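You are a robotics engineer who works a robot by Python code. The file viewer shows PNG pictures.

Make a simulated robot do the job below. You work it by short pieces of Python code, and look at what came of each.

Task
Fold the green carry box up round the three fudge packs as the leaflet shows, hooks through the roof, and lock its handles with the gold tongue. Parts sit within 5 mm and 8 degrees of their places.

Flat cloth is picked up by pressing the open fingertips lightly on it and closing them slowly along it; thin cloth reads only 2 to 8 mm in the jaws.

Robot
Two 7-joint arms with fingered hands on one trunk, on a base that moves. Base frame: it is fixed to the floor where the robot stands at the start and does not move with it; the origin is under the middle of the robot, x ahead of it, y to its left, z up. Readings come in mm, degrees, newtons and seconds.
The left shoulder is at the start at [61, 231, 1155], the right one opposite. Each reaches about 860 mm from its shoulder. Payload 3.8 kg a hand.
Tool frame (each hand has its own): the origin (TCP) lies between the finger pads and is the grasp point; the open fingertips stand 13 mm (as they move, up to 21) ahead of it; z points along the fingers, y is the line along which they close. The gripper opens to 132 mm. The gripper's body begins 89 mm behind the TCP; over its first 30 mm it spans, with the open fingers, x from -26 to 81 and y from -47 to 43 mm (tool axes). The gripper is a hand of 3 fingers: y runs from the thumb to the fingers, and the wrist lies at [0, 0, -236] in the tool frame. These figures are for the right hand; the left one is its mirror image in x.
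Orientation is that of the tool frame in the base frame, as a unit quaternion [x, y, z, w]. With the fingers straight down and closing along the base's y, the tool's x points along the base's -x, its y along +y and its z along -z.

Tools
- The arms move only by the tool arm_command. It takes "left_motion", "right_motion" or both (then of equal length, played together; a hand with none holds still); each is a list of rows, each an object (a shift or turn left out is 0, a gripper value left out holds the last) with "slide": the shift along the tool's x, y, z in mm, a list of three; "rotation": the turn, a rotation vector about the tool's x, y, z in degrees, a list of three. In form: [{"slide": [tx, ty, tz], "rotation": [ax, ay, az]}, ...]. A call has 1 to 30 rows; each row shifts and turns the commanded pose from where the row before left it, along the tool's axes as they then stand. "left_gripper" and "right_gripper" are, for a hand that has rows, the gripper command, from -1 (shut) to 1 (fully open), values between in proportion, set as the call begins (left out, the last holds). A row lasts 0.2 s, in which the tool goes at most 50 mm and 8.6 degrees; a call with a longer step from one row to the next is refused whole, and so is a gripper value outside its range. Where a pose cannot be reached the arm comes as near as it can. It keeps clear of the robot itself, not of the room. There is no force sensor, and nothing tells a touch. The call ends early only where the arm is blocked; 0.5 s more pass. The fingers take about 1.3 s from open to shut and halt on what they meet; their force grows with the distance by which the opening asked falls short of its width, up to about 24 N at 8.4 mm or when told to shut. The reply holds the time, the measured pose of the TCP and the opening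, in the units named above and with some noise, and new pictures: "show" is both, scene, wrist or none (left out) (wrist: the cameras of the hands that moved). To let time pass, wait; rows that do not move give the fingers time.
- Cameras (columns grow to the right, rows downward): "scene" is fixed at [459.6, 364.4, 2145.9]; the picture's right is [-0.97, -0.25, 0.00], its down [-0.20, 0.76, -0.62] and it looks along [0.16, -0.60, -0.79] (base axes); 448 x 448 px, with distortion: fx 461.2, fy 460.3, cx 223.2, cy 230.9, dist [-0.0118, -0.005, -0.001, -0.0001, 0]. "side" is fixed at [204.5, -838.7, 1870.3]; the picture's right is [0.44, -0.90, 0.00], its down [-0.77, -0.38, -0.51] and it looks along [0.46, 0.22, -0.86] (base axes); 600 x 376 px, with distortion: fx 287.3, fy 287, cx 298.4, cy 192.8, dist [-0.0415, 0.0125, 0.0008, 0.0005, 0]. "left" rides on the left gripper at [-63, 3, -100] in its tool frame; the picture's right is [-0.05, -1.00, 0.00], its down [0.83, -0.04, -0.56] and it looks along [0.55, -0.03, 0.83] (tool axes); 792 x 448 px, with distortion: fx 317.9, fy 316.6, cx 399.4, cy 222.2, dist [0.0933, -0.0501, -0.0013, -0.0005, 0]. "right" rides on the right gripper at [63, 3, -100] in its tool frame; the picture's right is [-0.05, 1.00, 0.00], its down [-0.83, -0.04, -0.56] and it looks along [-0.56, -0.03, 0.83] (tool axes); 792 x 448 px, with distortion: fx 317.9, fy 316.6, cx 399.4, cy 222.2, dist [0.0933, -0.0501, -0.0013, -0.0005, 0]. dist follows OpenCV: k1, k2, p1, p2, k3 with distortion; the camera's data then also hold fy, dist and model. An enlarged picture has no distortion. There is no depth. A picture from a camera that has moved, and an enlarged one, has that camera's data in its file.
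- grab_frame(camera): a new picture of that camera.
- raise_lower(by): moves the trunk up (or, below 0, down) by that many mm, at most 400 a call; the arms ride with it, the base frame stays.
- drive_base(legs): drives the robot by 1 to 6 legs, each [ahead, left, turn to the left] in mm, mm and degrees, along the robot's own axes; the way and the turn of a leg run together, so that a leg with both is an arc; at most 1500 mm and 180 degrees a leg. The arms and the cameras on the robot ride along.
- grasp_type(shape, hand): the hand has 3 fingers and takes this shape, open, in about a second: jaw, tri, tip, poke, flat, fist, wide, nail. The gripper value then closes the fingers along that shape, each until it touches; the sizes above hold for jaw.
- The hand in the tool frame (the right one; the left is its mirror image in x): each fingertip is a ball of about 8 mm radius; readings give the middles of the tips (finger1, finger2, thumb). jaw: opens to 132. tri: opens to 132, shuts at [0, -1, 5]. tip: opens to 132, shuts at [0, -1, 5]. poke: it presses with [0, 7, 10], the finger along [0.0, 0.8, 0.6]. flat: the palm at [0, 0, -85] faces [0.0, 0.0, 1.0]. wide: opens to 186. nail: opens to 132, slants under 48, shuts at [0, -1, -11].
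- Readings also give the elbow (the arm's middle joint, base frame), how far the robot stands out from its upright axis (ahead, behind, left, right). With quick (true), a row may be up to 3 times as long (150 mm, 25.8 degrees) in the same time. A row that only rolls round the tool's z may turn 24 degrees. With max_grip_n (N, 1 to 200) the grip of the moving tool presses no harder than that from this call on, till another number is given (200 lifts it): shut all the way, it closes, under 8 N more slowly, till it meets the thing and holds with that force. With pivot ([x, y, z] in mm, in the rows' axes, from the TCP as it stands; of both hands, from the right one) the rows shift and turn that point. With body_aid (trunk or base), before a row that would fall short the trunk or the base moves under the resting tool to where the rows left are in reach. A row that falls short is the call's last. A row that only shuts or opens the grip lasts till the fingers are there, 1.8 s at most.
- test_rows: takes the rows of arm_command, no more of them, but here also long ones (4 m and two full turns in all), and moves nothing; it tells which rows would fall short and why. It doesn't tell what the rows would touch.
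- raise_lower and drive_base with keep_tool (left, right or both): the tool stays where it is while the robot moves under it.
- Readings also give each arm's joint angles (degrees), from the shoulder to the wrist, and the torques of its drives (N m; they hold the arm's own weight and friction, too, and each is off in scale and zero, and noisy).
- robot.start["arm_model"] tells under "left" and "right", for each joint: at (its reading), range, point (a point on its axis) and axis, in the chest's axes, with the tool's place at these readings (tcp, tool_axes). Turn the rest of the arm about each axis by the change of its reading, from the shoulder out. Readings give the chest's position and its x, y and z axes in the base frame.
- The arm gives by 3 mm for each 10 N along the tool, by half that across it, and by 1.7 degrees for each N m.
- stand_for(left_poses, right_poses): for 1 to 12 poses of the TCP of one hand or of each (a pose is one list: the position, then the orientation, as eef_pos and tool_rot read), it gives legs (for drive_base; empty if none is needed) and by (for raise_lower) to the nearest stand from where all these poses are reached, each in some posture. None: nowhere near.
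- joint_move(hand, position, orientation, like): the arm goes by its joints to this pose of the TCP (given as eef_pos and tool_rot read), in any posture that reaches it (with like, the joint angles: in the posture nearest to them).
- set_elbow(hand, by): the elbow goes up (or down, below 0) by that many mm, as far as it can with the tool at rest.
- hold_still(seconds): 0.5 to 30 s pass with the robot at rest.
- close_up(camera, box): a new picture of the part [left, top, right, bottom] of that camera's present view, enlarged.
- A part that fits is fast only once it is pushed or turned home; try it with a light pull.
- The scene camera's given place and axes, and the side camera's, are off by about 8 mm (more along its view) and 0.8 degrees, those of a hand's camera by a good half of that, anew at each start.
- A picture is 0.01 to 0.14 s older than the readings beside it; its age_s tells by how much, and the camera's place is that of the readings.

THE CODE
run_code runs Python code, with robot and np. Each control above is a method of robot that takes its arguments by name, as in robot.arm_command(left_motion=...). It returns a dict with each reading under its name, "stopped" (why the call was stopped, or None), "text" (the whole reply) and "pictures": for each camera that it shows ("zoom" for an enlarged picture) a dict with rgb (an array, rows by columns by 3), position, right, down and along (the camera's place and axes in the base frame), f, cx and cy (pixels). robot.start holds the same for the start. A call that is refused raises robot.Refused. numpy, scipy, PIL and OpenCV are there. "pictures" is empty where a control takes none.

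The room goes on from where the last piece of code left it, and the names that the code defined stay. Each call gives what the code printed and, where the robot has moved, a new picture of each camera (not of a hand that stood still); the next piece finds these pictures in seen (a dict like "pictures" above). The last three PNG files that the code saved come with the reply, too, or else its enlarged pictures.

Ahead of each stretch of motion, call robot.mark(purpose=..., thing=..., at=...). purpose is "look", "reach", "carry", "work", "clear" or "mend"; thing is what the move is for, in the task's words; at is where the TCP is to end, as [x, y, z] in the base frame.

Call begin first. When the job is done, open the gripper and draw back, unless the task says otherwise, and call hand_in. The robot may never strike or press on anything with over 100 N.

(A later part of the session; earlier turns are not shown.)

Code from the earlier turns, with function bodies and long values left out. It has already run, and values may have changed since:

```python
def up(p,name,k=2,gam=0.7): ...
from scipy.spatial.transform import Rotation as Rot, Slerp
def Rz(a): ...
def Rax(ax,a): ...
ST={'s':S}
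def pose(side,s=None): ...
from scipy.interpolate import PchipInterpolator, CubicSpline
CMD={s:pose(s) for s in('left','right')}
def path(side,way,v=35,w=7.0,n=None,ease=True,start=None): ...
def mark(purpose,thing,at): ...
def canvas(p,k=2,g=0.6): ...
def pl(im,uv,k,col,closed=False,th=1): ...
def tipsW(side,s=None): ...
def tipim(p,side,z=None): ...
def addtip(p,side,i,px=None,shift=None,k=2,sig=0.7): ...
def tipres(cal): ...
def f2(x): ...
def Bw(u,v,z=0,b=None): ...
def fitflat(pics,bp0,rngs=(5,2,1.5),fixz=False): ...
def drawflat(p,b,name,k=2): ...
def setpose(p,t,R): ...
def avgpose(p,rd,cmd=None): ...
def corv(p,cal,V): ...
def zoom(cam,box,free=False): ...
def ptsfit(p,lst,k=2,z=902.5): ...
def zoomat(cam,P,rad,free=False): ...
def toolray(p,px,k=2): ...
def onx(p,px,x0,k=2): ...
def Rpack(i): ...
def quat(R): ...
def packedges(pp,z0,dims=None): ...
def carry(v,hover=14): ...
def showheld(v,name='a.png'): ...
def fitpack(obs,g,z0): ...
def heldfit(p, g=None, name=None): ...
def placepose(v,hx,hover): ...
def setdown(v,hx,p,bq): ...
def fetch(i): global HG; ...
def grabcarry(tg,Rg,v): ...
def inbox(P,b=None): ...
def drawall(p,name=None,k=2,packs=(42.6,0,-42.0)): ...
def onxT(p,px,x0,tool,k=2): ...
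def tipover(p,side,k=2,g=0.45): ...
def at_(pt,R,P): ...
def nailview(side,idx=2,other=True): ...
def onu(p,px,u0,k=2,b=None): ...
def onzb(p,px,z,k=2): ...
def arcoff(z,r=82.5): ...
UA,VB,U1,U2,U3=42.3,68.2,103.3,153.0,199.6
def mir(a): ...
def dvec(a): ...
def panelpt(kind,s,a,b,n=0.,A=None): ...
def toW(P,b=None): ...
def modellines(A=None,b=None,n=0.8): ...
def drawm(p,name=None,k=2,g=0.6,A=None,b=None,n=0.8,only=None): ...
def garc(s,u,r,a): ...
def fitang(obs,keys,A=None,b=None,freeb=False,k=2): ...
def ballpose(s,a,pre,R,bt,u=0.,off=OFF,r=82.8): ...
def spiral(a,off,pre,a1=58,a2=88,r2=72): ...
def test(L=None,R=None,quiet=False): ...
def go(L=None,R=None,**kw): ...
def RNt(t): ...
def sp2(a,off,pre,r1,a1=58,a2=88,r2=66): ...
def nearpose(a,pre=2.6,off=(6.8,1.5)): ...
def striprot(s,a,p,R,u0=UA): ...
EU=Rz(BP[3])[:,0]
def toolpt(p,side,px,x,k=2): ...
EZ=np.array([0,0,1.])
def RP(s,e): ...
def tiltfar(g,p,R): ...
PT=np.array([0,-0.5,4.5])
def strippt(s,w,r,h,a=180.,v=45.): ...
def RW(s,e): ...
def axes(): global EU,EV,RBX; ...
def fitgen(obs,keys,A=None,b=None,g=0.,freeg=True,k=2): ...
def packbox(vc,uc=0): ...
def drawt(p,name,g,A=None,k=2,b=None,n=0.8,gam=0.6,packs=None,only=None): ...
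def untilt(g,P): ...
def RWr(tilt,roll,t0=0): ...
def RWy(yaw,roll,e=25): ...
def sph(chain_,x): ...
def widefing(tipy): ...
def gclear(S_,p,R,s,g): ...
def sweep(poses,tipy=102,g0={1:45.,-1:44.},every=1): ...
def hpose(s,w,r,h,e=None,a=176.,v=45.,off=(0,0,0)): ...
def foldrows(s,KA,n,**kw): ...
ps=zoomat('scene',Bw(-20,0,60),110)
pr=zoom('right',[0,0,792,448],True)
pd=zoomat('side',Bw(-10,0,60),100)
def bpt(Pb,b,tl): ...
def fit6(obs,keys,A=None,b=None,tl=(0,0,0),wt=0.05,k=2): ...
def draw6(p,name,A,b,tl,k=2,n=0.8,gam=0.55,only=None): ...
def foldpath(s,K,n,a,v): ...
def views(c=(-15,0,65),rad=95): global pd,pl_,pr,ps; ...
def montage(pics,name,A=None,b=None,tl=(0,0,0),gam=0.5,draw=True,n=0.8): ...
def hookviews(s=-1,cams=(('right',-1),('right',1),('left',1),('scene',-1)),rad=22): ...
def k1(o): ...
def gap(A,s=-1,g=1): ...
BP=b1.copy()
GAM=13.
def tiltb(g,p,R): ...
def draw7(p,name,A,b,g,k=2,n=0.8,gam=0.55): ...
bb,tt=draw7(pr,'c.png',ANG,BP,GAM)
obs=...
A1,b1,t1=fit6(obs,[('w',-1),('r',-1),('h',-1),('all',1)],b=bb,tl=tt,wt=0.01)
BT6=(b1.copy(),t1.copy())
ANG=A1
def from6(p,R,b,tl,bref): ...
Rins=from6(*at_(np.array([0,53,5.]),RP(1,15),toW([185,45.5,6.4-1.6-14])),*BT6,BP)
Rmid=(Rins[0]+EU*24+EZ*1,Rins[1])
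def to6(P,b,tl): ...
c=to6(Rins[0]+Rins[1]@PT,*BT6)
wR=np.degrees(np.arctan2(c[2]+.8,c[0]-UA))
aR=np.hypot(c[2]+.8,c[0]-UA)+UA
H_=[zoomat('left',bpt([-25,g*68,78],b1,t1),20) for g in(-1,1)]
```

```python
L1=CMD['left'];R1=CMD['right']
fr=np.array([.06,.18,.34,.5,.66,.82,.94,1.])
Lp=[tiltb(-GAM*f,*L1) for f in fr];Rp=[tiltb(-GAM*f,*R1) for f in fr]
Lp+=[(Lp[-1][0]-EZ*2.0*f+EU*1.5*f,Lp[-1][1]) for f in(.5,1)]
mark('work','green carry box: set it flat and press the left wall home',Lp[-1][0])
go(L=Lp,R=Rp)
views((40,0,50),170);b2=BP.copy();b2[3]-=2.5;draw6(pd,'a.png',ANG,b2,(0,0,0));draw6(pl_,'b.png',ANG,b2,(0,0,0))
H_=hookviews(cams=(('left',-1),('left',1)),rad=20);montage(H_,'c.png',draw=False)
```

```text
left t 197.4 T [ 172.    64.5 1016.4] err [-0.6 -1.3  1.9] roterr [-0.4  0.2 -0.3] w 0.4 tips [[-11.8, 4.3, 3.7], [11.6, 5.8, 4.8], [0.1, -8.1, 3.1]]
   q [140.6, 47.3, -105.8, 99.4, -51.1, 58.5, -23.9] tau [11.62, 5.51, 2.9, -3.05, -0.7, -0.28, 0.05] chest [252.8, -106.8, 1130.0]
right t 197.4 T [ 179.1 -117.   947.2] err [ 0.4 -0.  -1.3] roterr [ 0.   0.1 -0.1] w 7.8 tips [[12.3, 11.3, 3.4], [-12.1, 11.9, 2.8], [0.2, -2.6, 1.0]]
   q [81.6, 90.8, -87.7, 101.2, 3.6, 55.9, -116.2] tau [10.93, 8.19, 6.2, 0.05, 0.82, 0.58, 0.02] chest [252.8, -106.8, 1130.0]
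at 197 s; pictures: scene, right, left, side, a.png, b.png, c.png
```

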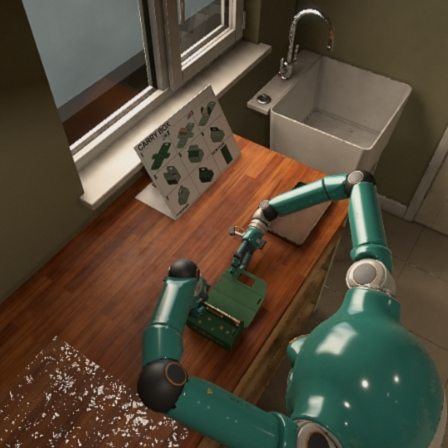

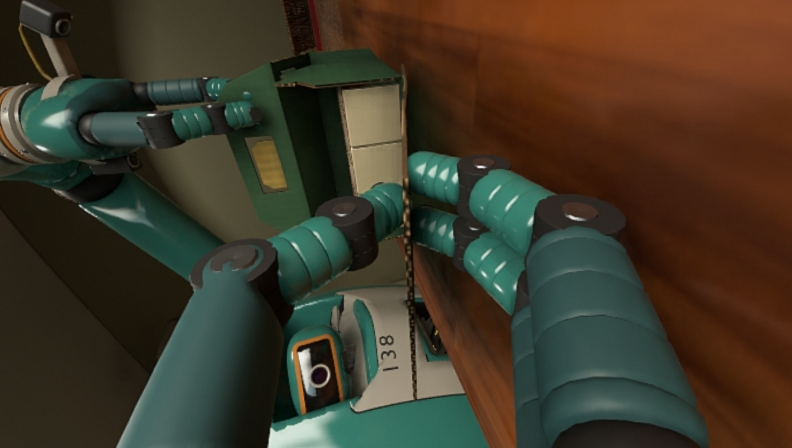

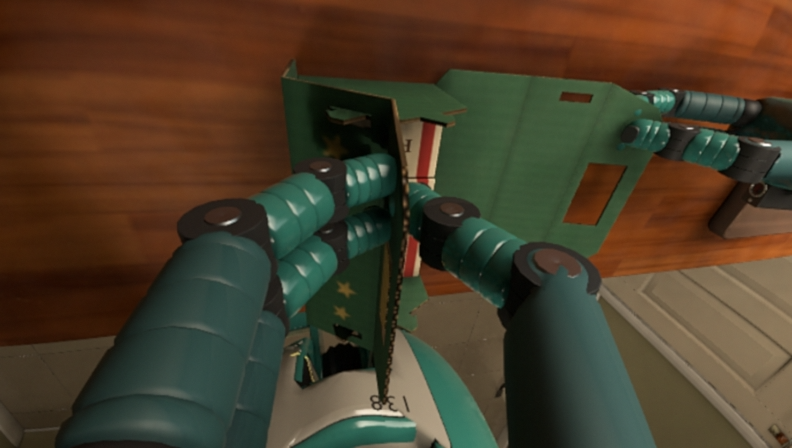

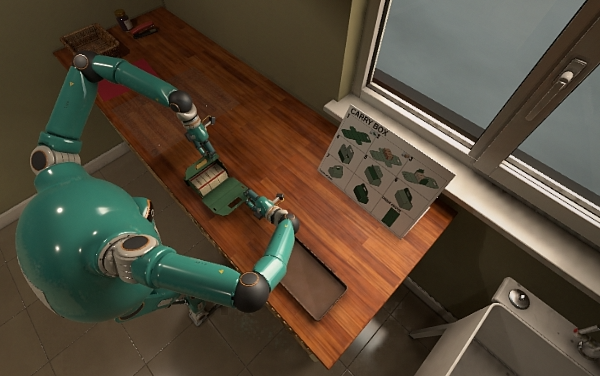

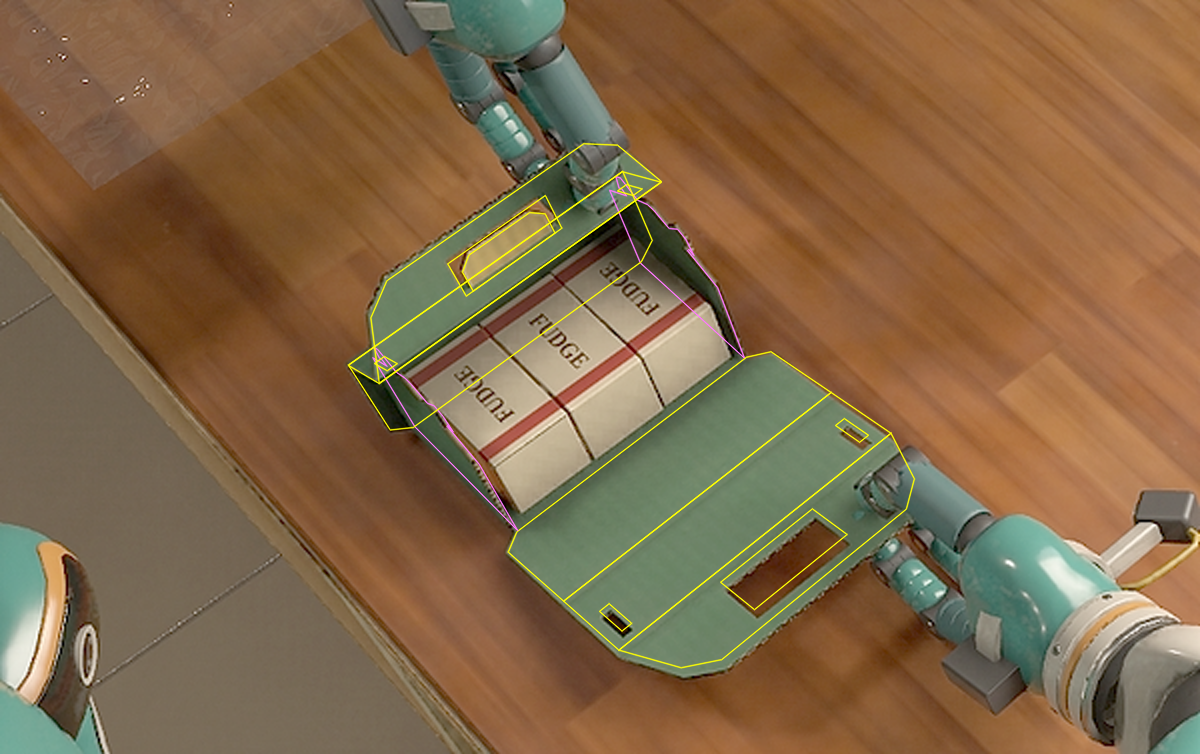

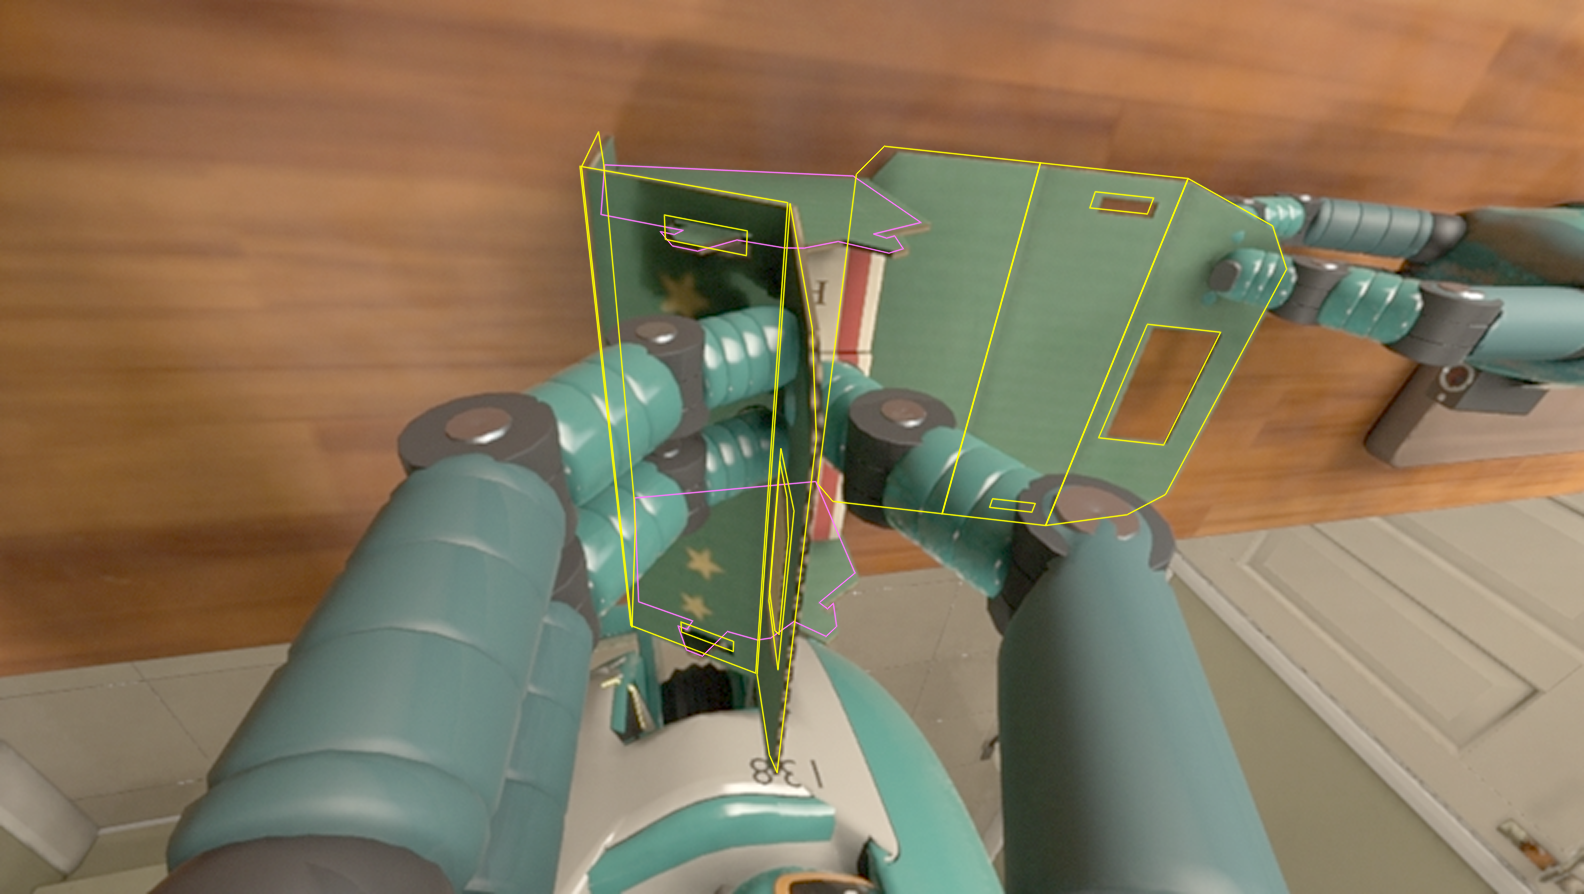

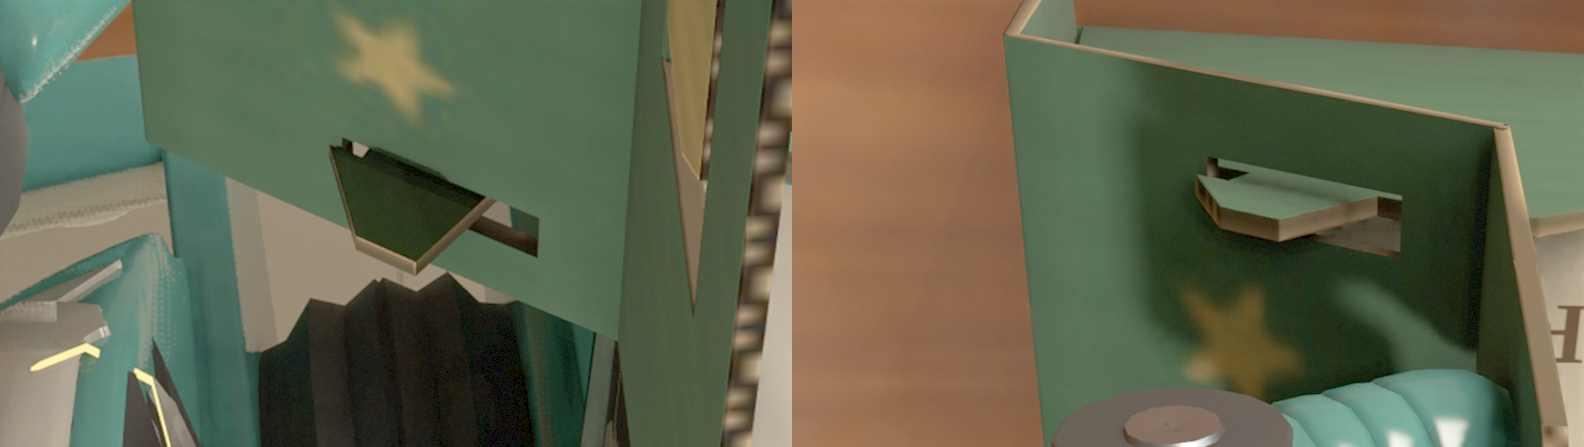

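```python
obs=[(pd,(507,551),'wall',1,50.5,-77.8,.8),(pd,(772,353),'wall',1,50.5,77.8,.8),(pd,(724,590),'handle',1,160,-26.2,.8),(pd,(817,518),'handle',1,160,26.2,.8),(pd,(850,544),'handle',1,188,26.2,.8),(pd,(758,618),'handle',1,188,-26.2,.8),(pd,(684,678),'handle',1,187.4,-65.9,.8),(pd,(729,669),'handle',1,199.6,-52,.8),(pd,(619,657),'roof',1,153,-77.8,.8),
(pd,(384,277),'handle',-1,199.6,-52,0),(pd,(368,310),'handle',-1,187.4,-65.9,0),(pd,(377,379),'roof',-1,153,-77.8,0),(pd,(349,364),'wall',-1,103.3,-77.8,0),(pd,(389,430),'wall',-1,50.5,-77.8,0),(pd,(661,181),'roof',-1,153,77.8,0),
(pl_,(894,154),'wall',1,50.5,77.8,.8),(pl_,(1185,181),'roof',1,153,77.8,.8),(pl_,(1152,326),'handle',1,160,26.2,.8),(pl_,(1101,437),'handle',1,160,-26.2,.8),(pl_,(588,169),'wall',-1,103.3,77.8,-.8),(pl_,(785,207),'roof',-1,153,77.8,-.8),(pl_,(930,227),'gable',1,41.2,127,-.8),(pl_,(613,136),'wall',-1,50.5,77.8,0)]
hA,hB=H_
obs+=k1([(hA,(343,138),'roof',-1,124.3,-65.4,-.8),(hA,(539,219),'roof',-1,144.3,-65.4,-.8),(hA,(537,257),'roof',-1,144.3,-70.7,-.8),(hA,(145,141),'wall',-1,103.3,-77.8,-.8),(hA,(330,146),'gable',-1,-28.3,140.2,.8),(hA,(357,236),'gable',-1,-26.4,150.5,.8),(hA,(417,260),'gable',-1,-21.5,153.9,.8),
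(hB,(417,156),'roof',-1,124.3,70.7,-.8),(hB,(609,196),'roof',-1,144.3,70.7,-.8),(hB,(608,258),'roof',-1,144.3,65.4,-.8),(hB,(213,36),'wall',-1,103.3,77.8,-.8),(hB,(405,175),'gable',1,-28.3,140.2,-.8),(hB,(426,207),'gable',1,-26.4,150.5,-.8),(hB,(488,219),'gable',1,-21.5,153.9,-.8)])
A1,b1,t1=fit6(obs,[('w',-1),('r',-1),('h',-1),('w',1),('r',1),('h',1),('g',1),('g',-1)],b=b2,wt=1.)
BPo=BP.copy();BP=b1.copy();axes();ANG=A1;print(gap(A1))
def pinchinfo(side,s):
    t=np.array(ST['s'][side+'_fingertips']);pt=((t[0]+t[1])/2+t[2])/2;pt[0]=0
    pin=inbox(pose(side)[0]+pose(side)[1]@pt);cre=panelpt('handle',s,153.,45.)[0];d_,m_=dvec(ANG['h'][s]);q_=pin-cre;q2=np.array([s*q_[0],q_[2]])
    e=Rot.from_matrix(RP(s,90).T@CMD[side][1]).as_rotvec()
    print(side,'pt',pt.round(1),'pinch',pin.round(1),'cmd',inbox(CMD[side][0]+CMD[side][1]@pt).round(1),'crease',cre.round(1),'a',(153+q2@d_).round(1),'n',(q2@m_).round(1),'rot',np.degrees(e).round(1));return pt
PTL=pinchinfo('left',-1);PTR=pinchinfo('right',1)
```

```text
{('w', -1): 88.3, ('r', -1): 144.8, ('h', -1): 84.5, ('w', 1): 21.5, ('r', 1): 6.7, ('h', 1): 15.0, ('g', 1): 90.7, ('g', -1): 90.0} db [ 3.1 -1. ] -0.27 tilt [-0.51 -1.65  1.09]
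res [0.7 0.4 0.4 0.7 0.5 0.5 0.5 1.7 0.8 0.5 1.4 0.5 0.8 1.2 0.  0.9 1.6 1.2 0.1 0.6 1.4 1.4 1.7 0.5 0.6 0.7 0.3 0.2 0.1 0.2 0.5 0.3 0.5 0.5 0.2 0.4 0.3]
[[32.7, -8.0], [26.8, -8.0], [19.3, -0.7], [35.8, 4.3], [46.7, 5.4]]
left pt [ 0.  -1.5  3.7] pinch [ -7.   46.1 110.5] cmd [ -8.3  46.7 108.6] crease [-3.5 45.  88.8] a 175.0 n -1.4 rot [14.  -0.3 -2.8]
right pt [0.  4.5 2. ] pinch [171.4  50.4  39.6] cmd [171.4  50.   40.9] crease [148.4  45.   27.4] a 178.4 n 5.9 rot [74.2 -1.  -0.9]
at 197 s; pictures: none, as the robot has not moved
```

```python
prz=zoomat('right',Bw(40,20,45),75)
draw6(prz,'a.png',ANG,BP,t1);up(prz,'b.png',2,.5);draw6(ps,'c.png',ANG,BP,t1)
```

```text
at 197 s; pictures: a.png, b.png, c.png
```

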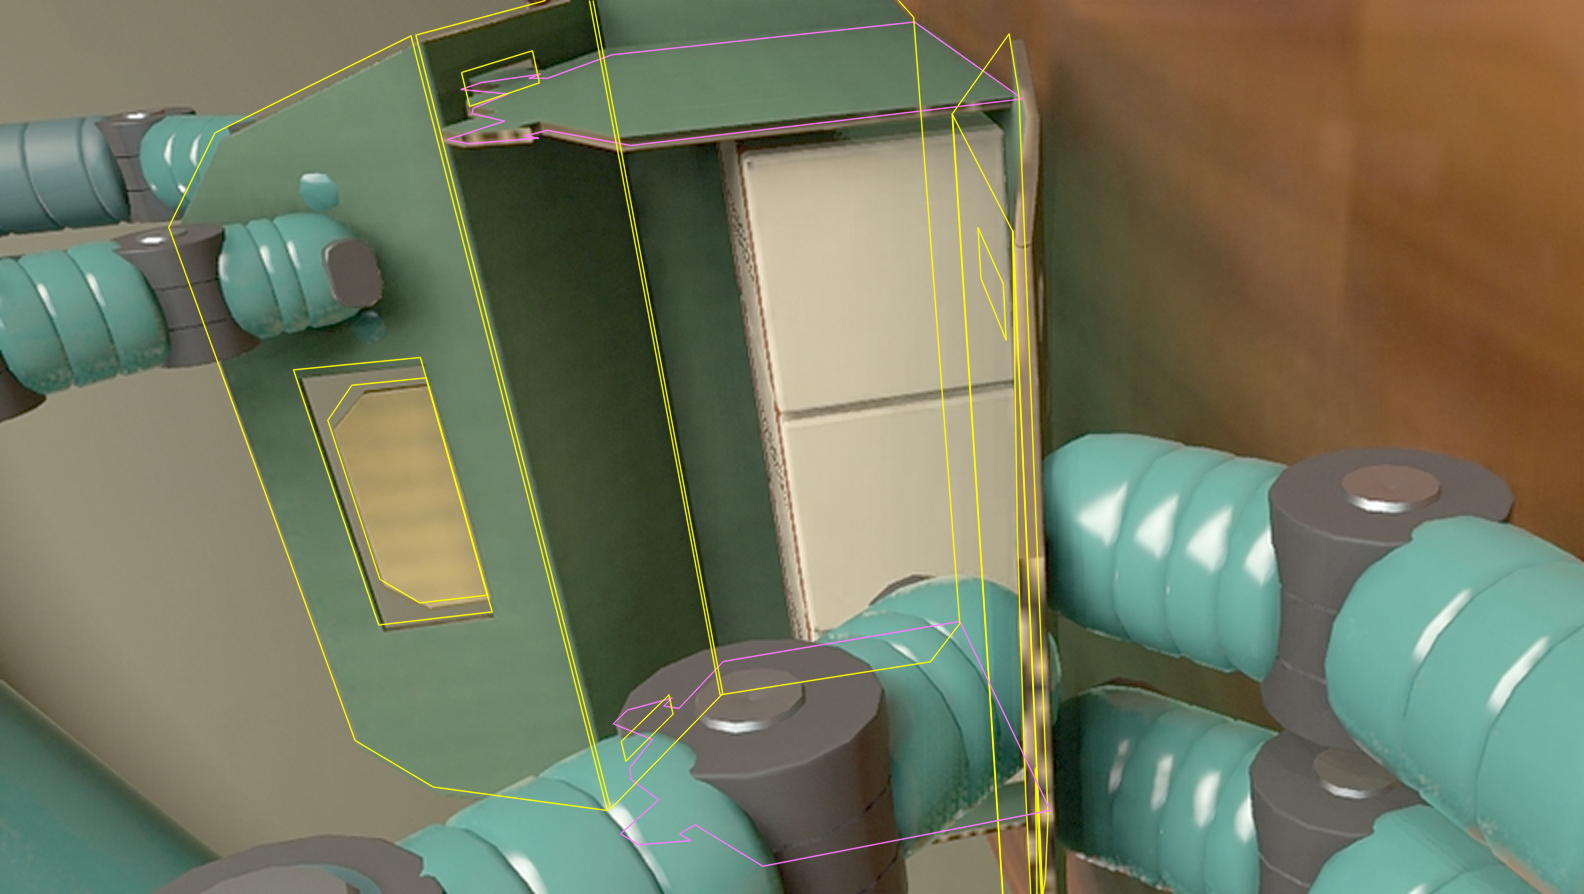

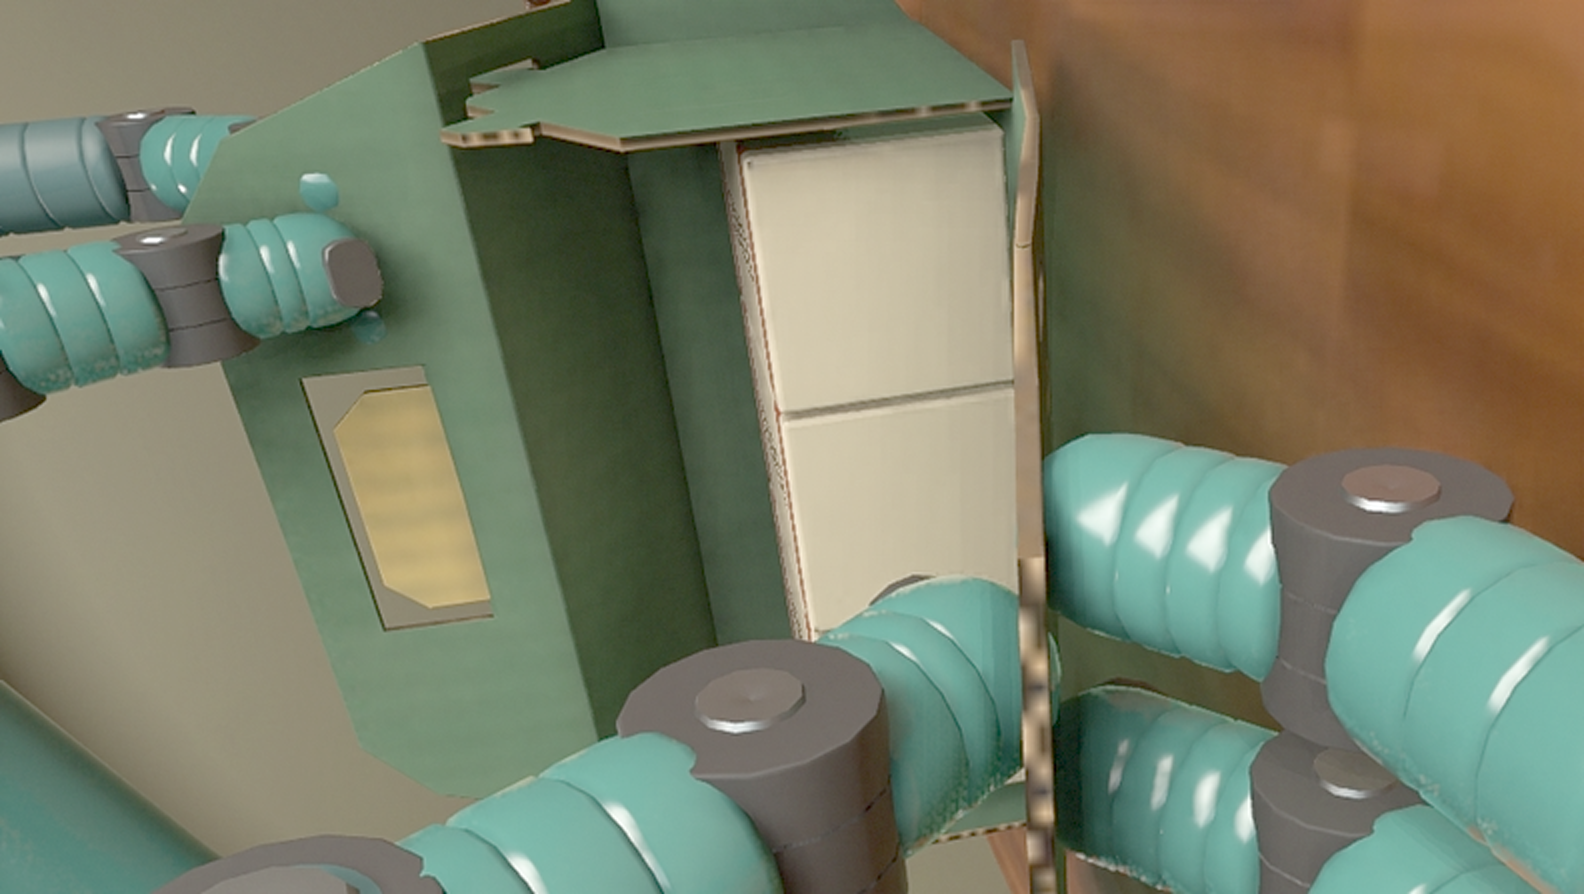

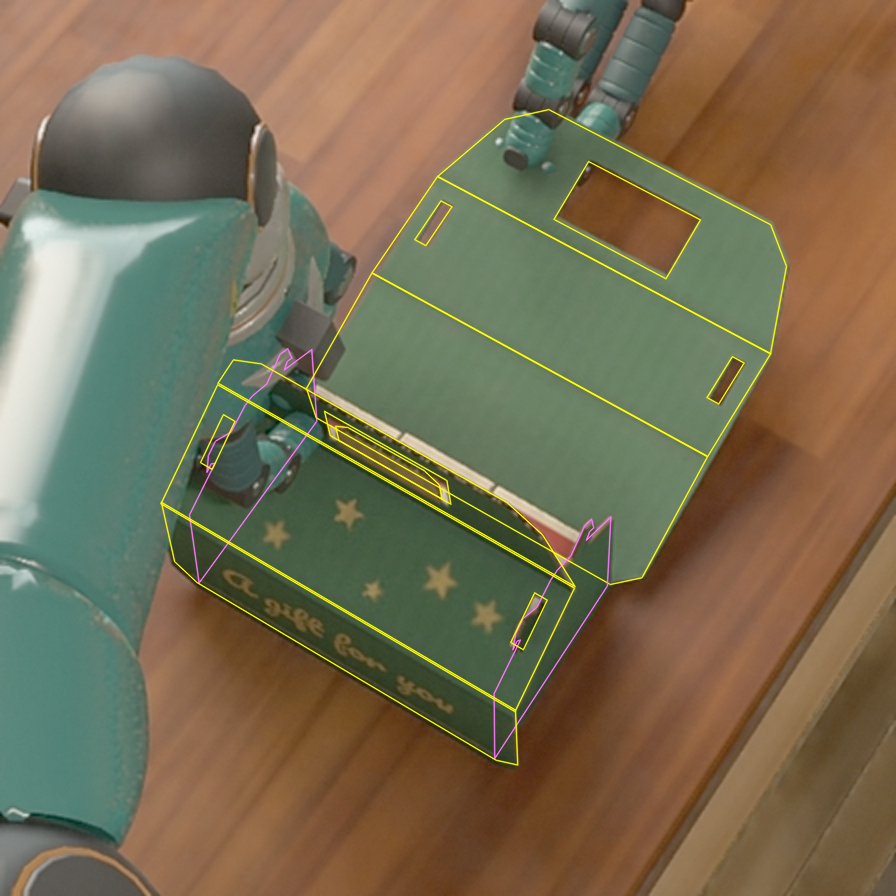

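```python
obs2=obs+[(prz,(1018,42),'wall',1,50.5,77.8,0),(prz,(1033,118),'wall',1,103.3,77.8,0),(prz,(1023,245),'roof',1,153,77.8,0),(prz,(1031,558),'handle',1,199.6,52,0),(prz,(620,137),'gable',1,41.2,127,-.8),(prz,(443,130),'gable',1,21.5,153.9,-.8),
(prz,(424,45),'roof',-1,153,77.8,.8),(prz,(302,379),'handle',-1,187.5,26.2,.8),(prz,(424,367),'handle',-1,165.4,26.2,.8),(prz,(493,616),'handle',-1,165.4,-26.2,.8),(prz,(385,630),'handle',-1,187.5,-26.2,.8),(prz,(360,745),'handle',-1,199.6,-52,.8),
(ps,(517,766),'wall',-1,50.5,-77.8,-.8),(ps,(515,712),'wall',-1,103.3,-77.8,0),(ps,(643,578),'wall',1,50.5,-77.8,.8),(ps,(771,354),'roof',1,153,-77.8,.8),(ps,(437,177),'roof',1,153,77.8,.8)]
A1,b1,t1=fit6(obs2,[('w',-1),('r',-1),('h',-1),('w',1),('r',1),('h',1),('g',1),('g',-1)],wt=.3)
BP=b1.copy();axes();ANG=A1;print(gap(A1))
for pt in([42,68,-1.6],[42,-68,-1.6],[-42,68,-1.6],[-42,-68,-1.6]): print(inbox(bpt(pt,b1,t1)).round(1),end='')
print();PTL=pinchinfo('left',-1);PTR=pinchinfo('right',1)
```

```text
{('w', -1): 88.4, ('r', -1): 146.0, ('h', -1): 84.4, ('w', 1): 13.3, ('r', 1): 16.5, ('h', 1): 15.9, ('g', 1): 90.5, ('g', -1): 90.5} db [-0.4 -0.3] 0.04 tilt [-0.43 -1.57  1.35]
res [ 1.4  1.   0.5  0.6  0.6  0.7  0.3  1.7  1.1  0.4  2.3  1.3  1.1  0.9  0.7  0.8  2.   0.7  0.6  0.7  1.6  1.3  2.1  0.6  0.5  0.6  0.7  0.3  0.1  0.2  0.4  0.2  0.2  0.4  0.6  0.4  0.5  1.1  0.7
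  0.9 16.8  1.   0.3  1.5  1.7  1.4  0.6  0.8  0.6  1.2  0.2  0.3  0.6  0.8]
[[32.5, -8.7], [26.6, -8.6], [19.2, -1.1], [35.8, 3.6], [46.8, 4.5]]
[42.  68.   0.4][ 42.  -68.    1.4][-41.9  68.   -1.9][-41.9 -68.   -0.9]
left pt [ 0.  -1.5  3.7] pinch [ -6.6  46.4 110.5] cmd [ -7.9  47.  108.6] crease [-2.9 45.  88. ] a 175.8 n -1.5 rot [14.  -0.3 -2.7]
right pt [0.  4.5 2. ] pinch [171.8  50.6  39.6] cmd [171.8  50.2  40.9] crease [149.3  45.   27.4] a 178.0 n 5.6 rot [74.2 -1.  -0.9]
at 197 s; pictures: none, as the robot has not moved
```

```python
def fold2(side,s,K,n,pt,v=None,ease=True):
    """K rows: w,r,h,e,a,off u,off z; starts from the commanded pose, whose offset fades over the first span"""
    K=np.array(K,float);d=np.r_[0,np.cumsum(np.abs(np.diff(K[:,:4],axis=0)).max(1)+1e-3)];I=PchipInterpolator(d,K)
    p0,R0_=CMD[side];pin=inbox(p0+R0_@pt);v=pin[1] if v is None else v
    def mod(k): return inbox(strippt(s,k[0],k[1],k[2],k[4],v))+[k[5],0,k[6]]
    dp=pin-mod(K[0]);dr=Rot.from_matrix(RP(s,K[0,3]).T@R0_).as_rotvec();print(side,'start offset',dp.round(1),np.degrees(dr).round(1))
    w=np.ones(n)
    if n>4 and ease: w[0]=w[-1]=.4;w[1]=w[-2]=.8
    out=[]
    for x in np.minimum(np.cumsum(w)/w.sum()*d[-1],d[-1]):
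        f=max(0,1-x/d[1]);k=I(x);out.append(at_(pt,RP(s,k[3])@Rot.from_rotvec(dr*f).as_matrix(),toW(mod(k)+dp*f)))
    return out
Lp=fold2('left',-1,[(90,146.5,85,76,175,-2,-1.5),(90,146.5,66,58,175,0.5,-2),(90,146.5,43,34,175,1.3,-2.2)],13,PTL)
Rp=fold2('right',1,[(16,16,16,15.8,178,0,0),(35,37,36,33,177.3,0,0),(56,59,56,50,177,0,0)],13,PTR)
print([inbox(p+R@PTL).round(1) for p,R in Lp[::3]])
mark('work','right wall up, left handle bent back',Rp[-1][0])
go(L=Lp,R=Rp)
ANG['w'][-1],ANG['r'][-1],ANG['h'][-1]=90,146.5,43;ANG['w'][1],ANG['r'][1],ANG['h'][1]=56,59,56
views((20,0,60),140);draw6(pd,'a.png',ANG,BP,(0,0,0));draw6(pl_,'b.png',ANG,BP,(0,0,0),n=-.8)
H_=hookviews(cams=(('left',-1),('left',1),('scene',-1),('right',1)),rad=20);montage(H_,'c.png',draw=False)
```

```text
left start offset [-3.1  0.   0.6] [ 0.  -0.7 -2.6]
right start offset [-0.9  0.   4.3] [-0.  -1.2 -0.1]
[array([ -7.9,  47. , 108.5]), array([ -8.6,  47. , 107. ]), array([-10.5,  47. , 104.9]), array([-13.6,  47. , 102.5]), array([-15.6,  47. , 100.4])]
left t 200.2 T [ 173.    76.7 1004.1] err [0.4 1.6 0.2] roterr [-0.3 -0.2  0.1] w 0.3 tips [[-11.8, 4.3, 3.7], [11.6, 5.8, 4.8], [0.1, -8.1, 3.1]]
   q [106.9, 68.3, -85.7, 110.9, -39.0, 33.7, -55.9] tau [11.47, 4.94, 5.46, -0.41, 0.25, -0.76, -0.11] chest [253.1, -106.5, 1129.9]
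right t 200.2 T [ 179.3  -58.8 1019.7] err [ 1.6 -1.1  0.3] roterr [ 0.1 -0.2  0. ] w 7.8 tips [[12.3, 11.3, 3.4], [-12.1, 11.9, 2.8], [0.2, -2.6, 1.0]]
   q [115.8, 88.7, -91.4, 114.7, -45.0, 52.2, -50.8] tau [11.93, 1.58, 6.72, -1.61, 0.68, -0.47, 0.02] chest [253.1, -106.5, 1129.9]
at 200 s; pictures: scene, right, left, side, a.png, b.png, c.png
```

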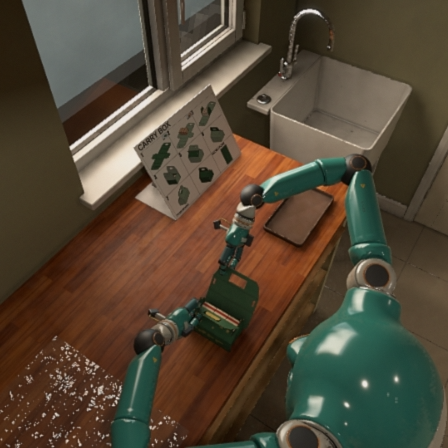

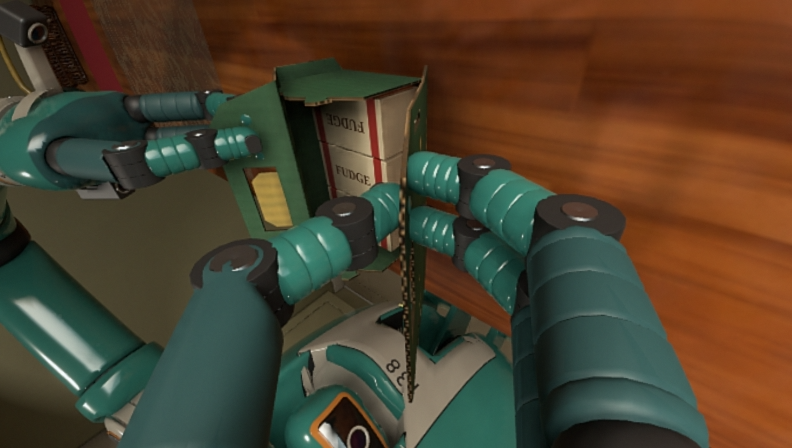

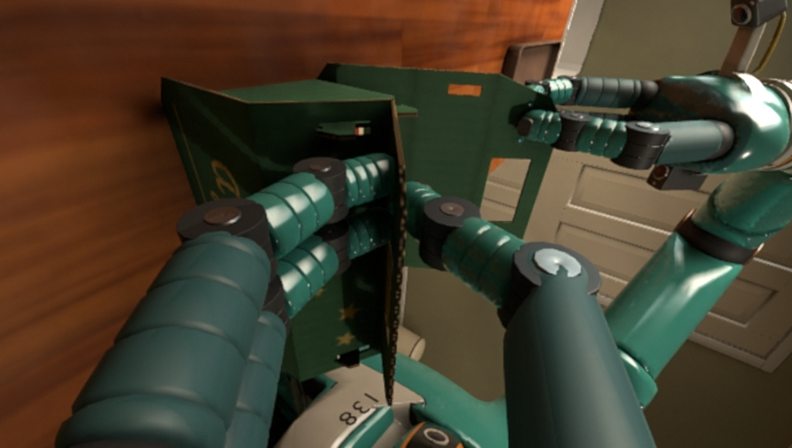

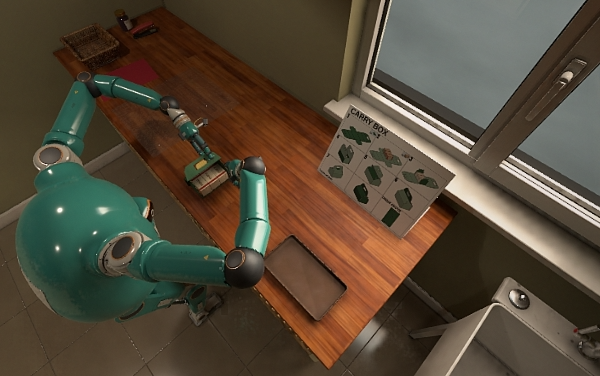

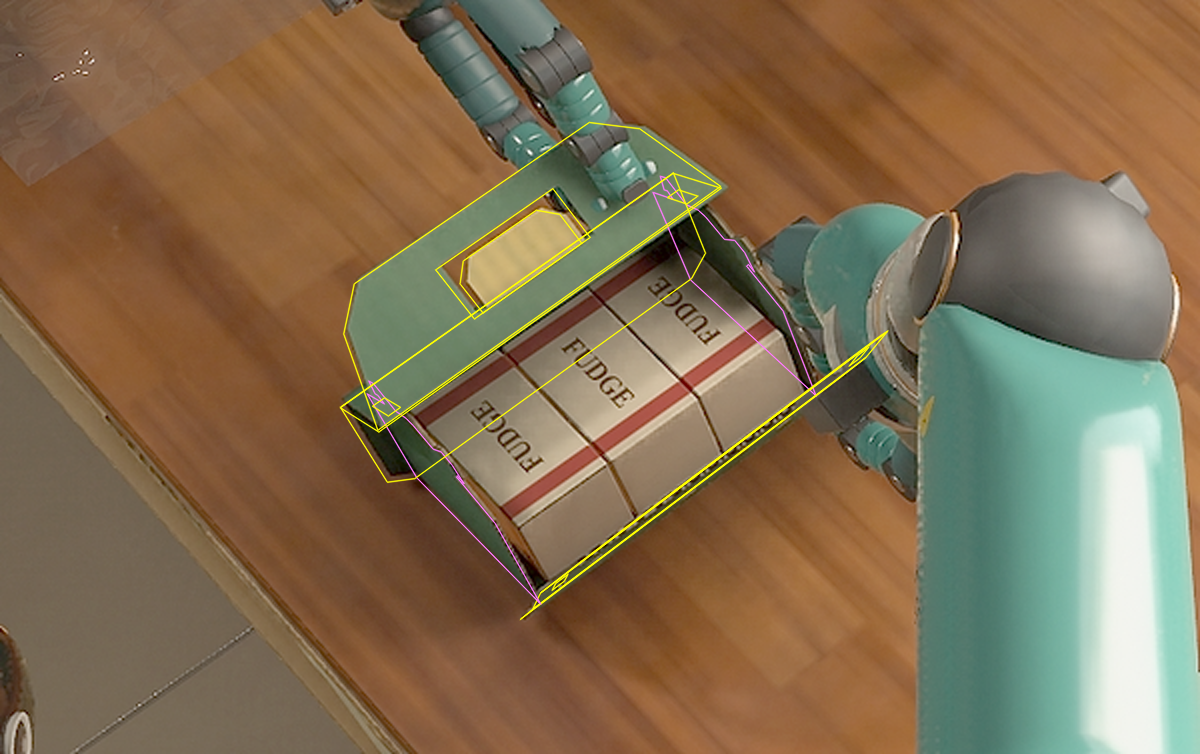

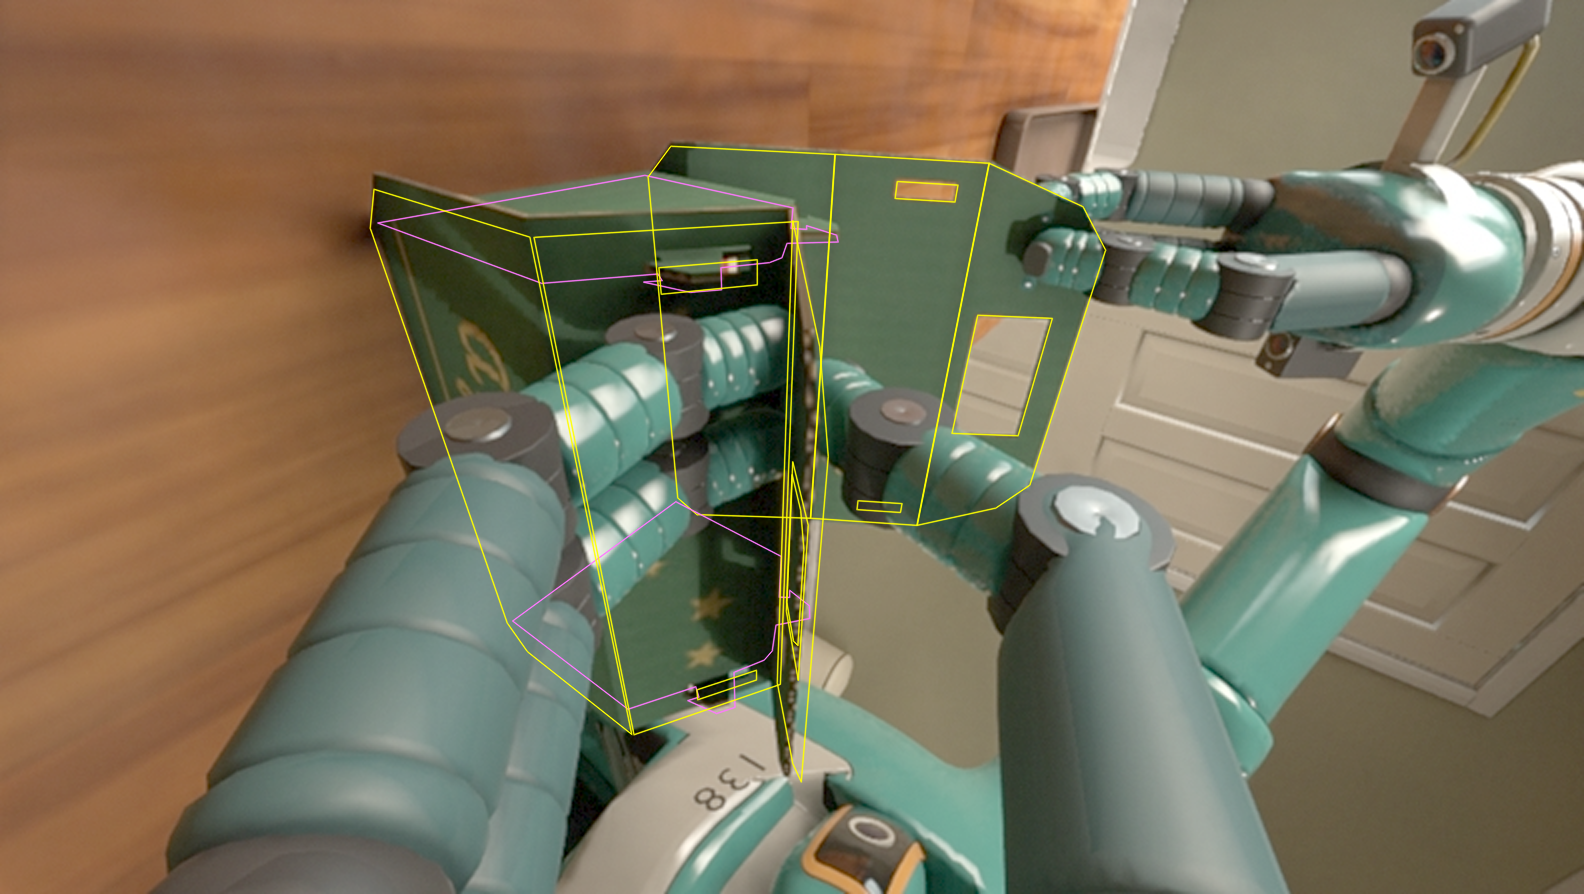

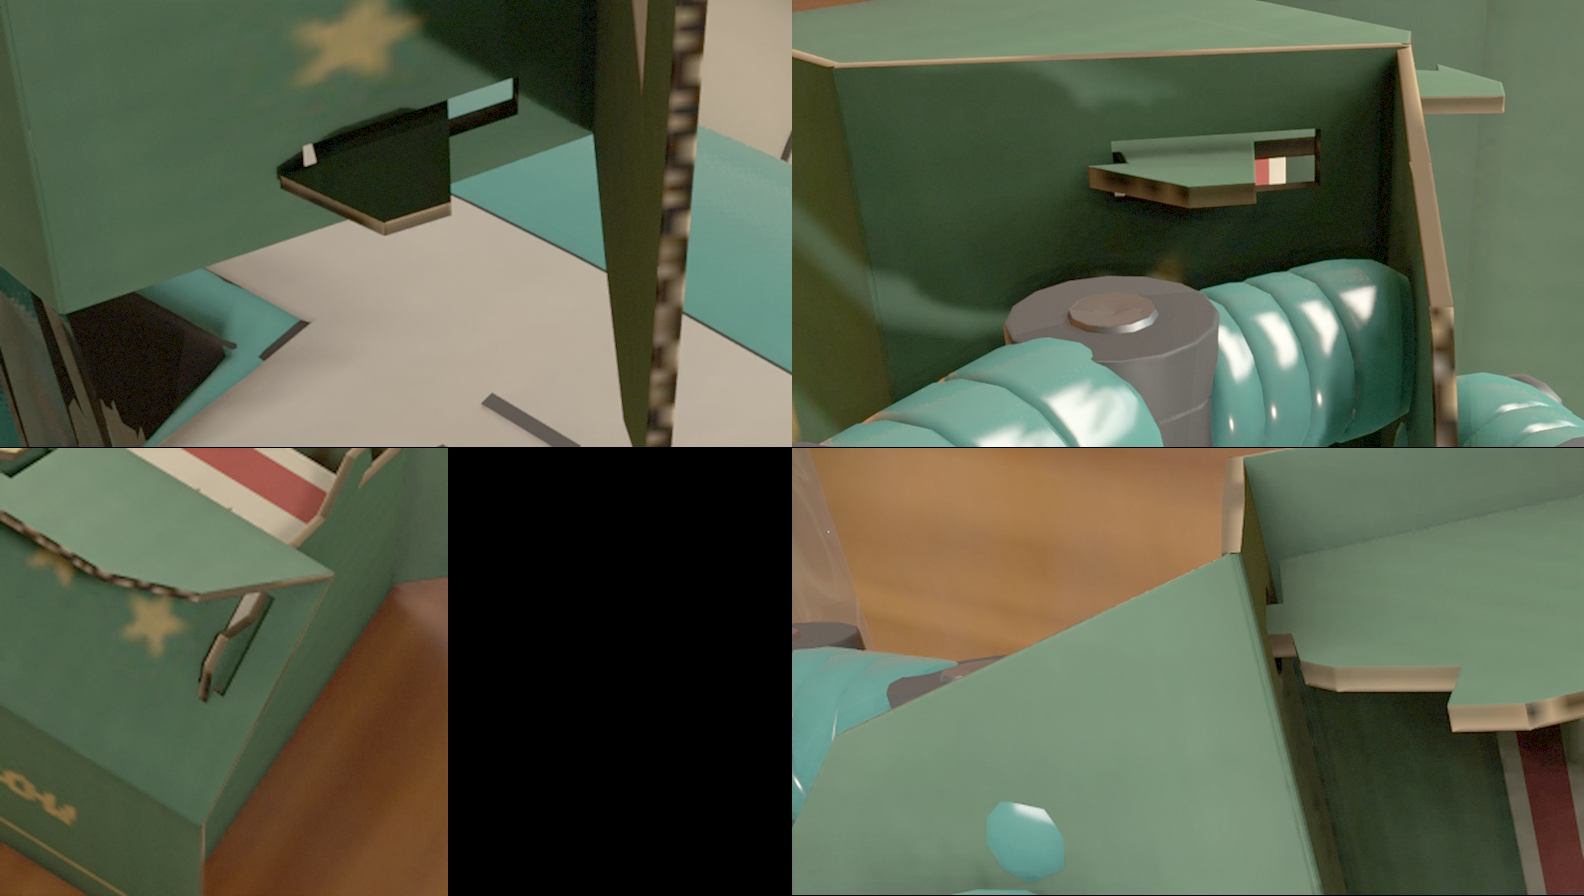

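```python
hA,hB,hC,hD=H_
obs=[(pl_,(374,174),'wall',-1,50.5,77.8,-.8),(pl_,(524,216),'wall',-1,103.3,77.8,-.8),(pl_,(789,209),'roof',-1,153,77.8,-.8),(pl_,(668,142),'wall',1,50.5,77.8,.8),(pl_,(990,163),'roof',1,153,77.8,.8),(pl_,(978,315),'handle',1,160,26.2,.8),(pl_,(953,433),'handle',1,160,-26.2,.8),(pl_,(1018,435),'handle',1,188,-26.2,.8),(pl_,(895,180),'roof',1,124.3,70.7,.8),(pl_,(786,774),'handle',-1,199.6,-52,0),
(pd,(728,187),'roof',-1,153,77.8,0),(pd,(381,427),'roof',-1,153,-77.8,0),(pd,(354,280),'handle',-1,199.6,-52,.8),(pd,(345,330),'handle',-1,187.4,-65.9,.8),(pd,(343,401),'wall',-1,103.3,-77.8,-.8),(pd,(391,477),'wall',-1,50.5,-77.8,-.8),(pd,(438,266),'handle',-1,187.5,-26.2,.8),(pd,(555,188),'handle',-1,187.5,26.2,.8)]
obs+=k1([(hA,(278,178),'gable',-1,-28.3,140.2,.8),(hA,(383,222),'gable',-1,-26.4,150.5,.8),(hA,(450,203),'gable',-1,-21.5,153.9,.8),(hA,(518,77),'roof',-1,144.3,-65.4,-.8),(hA,(517,113),'roof',-1,144.3,-70.7,-.8),(hA,(64,314),'wall',-1,103.3,-77.8,-.8),
(hB,(320,141),'roof',-1,124.3,70.7,-.8),(hB,(528,128),'roof',-1,144.3,70.7,-.8),(hB,(528,184),'roof',-1,144.3,65.4,-.8),(hB,(297,166),'gable',1,-28.3,140.2,-.8),(hB,(396,187),'gable',1,-26.4,150.5,-.8),(hB,(463,184),'gable',1,-21.5,153.9,-.8),(hB,(712,96),'gable',1,21.5,153.9,-.8),
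(hD,(658,256),'gable',1,21.5,153.9,-.8),(hD,(446,106),'roof',-1,153,77.8,.8),(hD,(450,10),'wall',-1,103.3,77.8,0),(hD,(668,219),'gable',1,11.9,145.6,-.8),(hC,(203,377),'wall',-1,103.3,-77.8,-.8),(hC,(332,125),'roof',-1,153,-77.8,0)])
A1,b1,t1=fit6(obs,[('w',-1),('r',-1),('h',-1),('w',1),('r',1),('h',1),('g',1),('g',-1)],wt=.3)
BP=b1.copy();axes();ANG=A1;print(gap(A1))
for pt in([42,68,-1.6],[42,-68,-1.6],[-42,68,-1.6],[-42,-68,-1.6]): print(inbox(bpt(pt,b1,t1)).round(1),end='')
print();PTL=pinchinfo('left',-1);PTR=pinchinfo('right',1)
draw6(pr,'a.png',ANG,BP,t1);draw6(ps,'b.png',ANG,BP,t1);draw6(pl_,'c.png',ANG,BP,t1,n=-.8)
```

```text
{('w', -1): 89.2, ('r', -1): 147.0, ('h', -1): 39.5, ('w', 1): 57.9, ('r', 1): 57.3, ('h', 1): 53.5, ('g', 1): 90.0, ('g', -1): 89.7} db [0.7 2. ] -0.73 tilt [ 0.01 -0.3  -1.03]
res [0.1 0.7 1.  0.9 0.6 0.2 0.7 0.3 1.1 1.  1.  0.2 1.5 0.8 0.6 0.3 0.7 0.9 0.2 0.1 0.  0.3 0.4 0.5 0.5 0.3 0.2 0.6 0.4 0.5 0.3 0.4 0.5 0.8 0.6 0.8 0.7]
[[31.7, -9.7], [25.7, -9.5], [18.5, -1.9], [35.2, 2.5], [46.2, 3.2]]
[42.  68.  -2.4][ 42.  -68.   -2.4][-42.   68.   -2.8][-42.  -68.   -2.9]
left pt [ 0.  -1.5  3.7] pinch [-18.5  45.3 100.6] cmd [-16.9  44.8 100.4] crease [-1.5 45.  87.2] a 174.6 n -0.5 rot [56.  -0.4 -0.7]
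right pt [0.  4.5 2. ] pinch [115.2  51.2 112.5] cmd [114.1  49.7 112.3] crease [101.6  45.   92.7] a 177.1 n 0.8 rot [40.  -0.3 -0.7]
at 200 s; pictures: a.png, b.png, c.png
```

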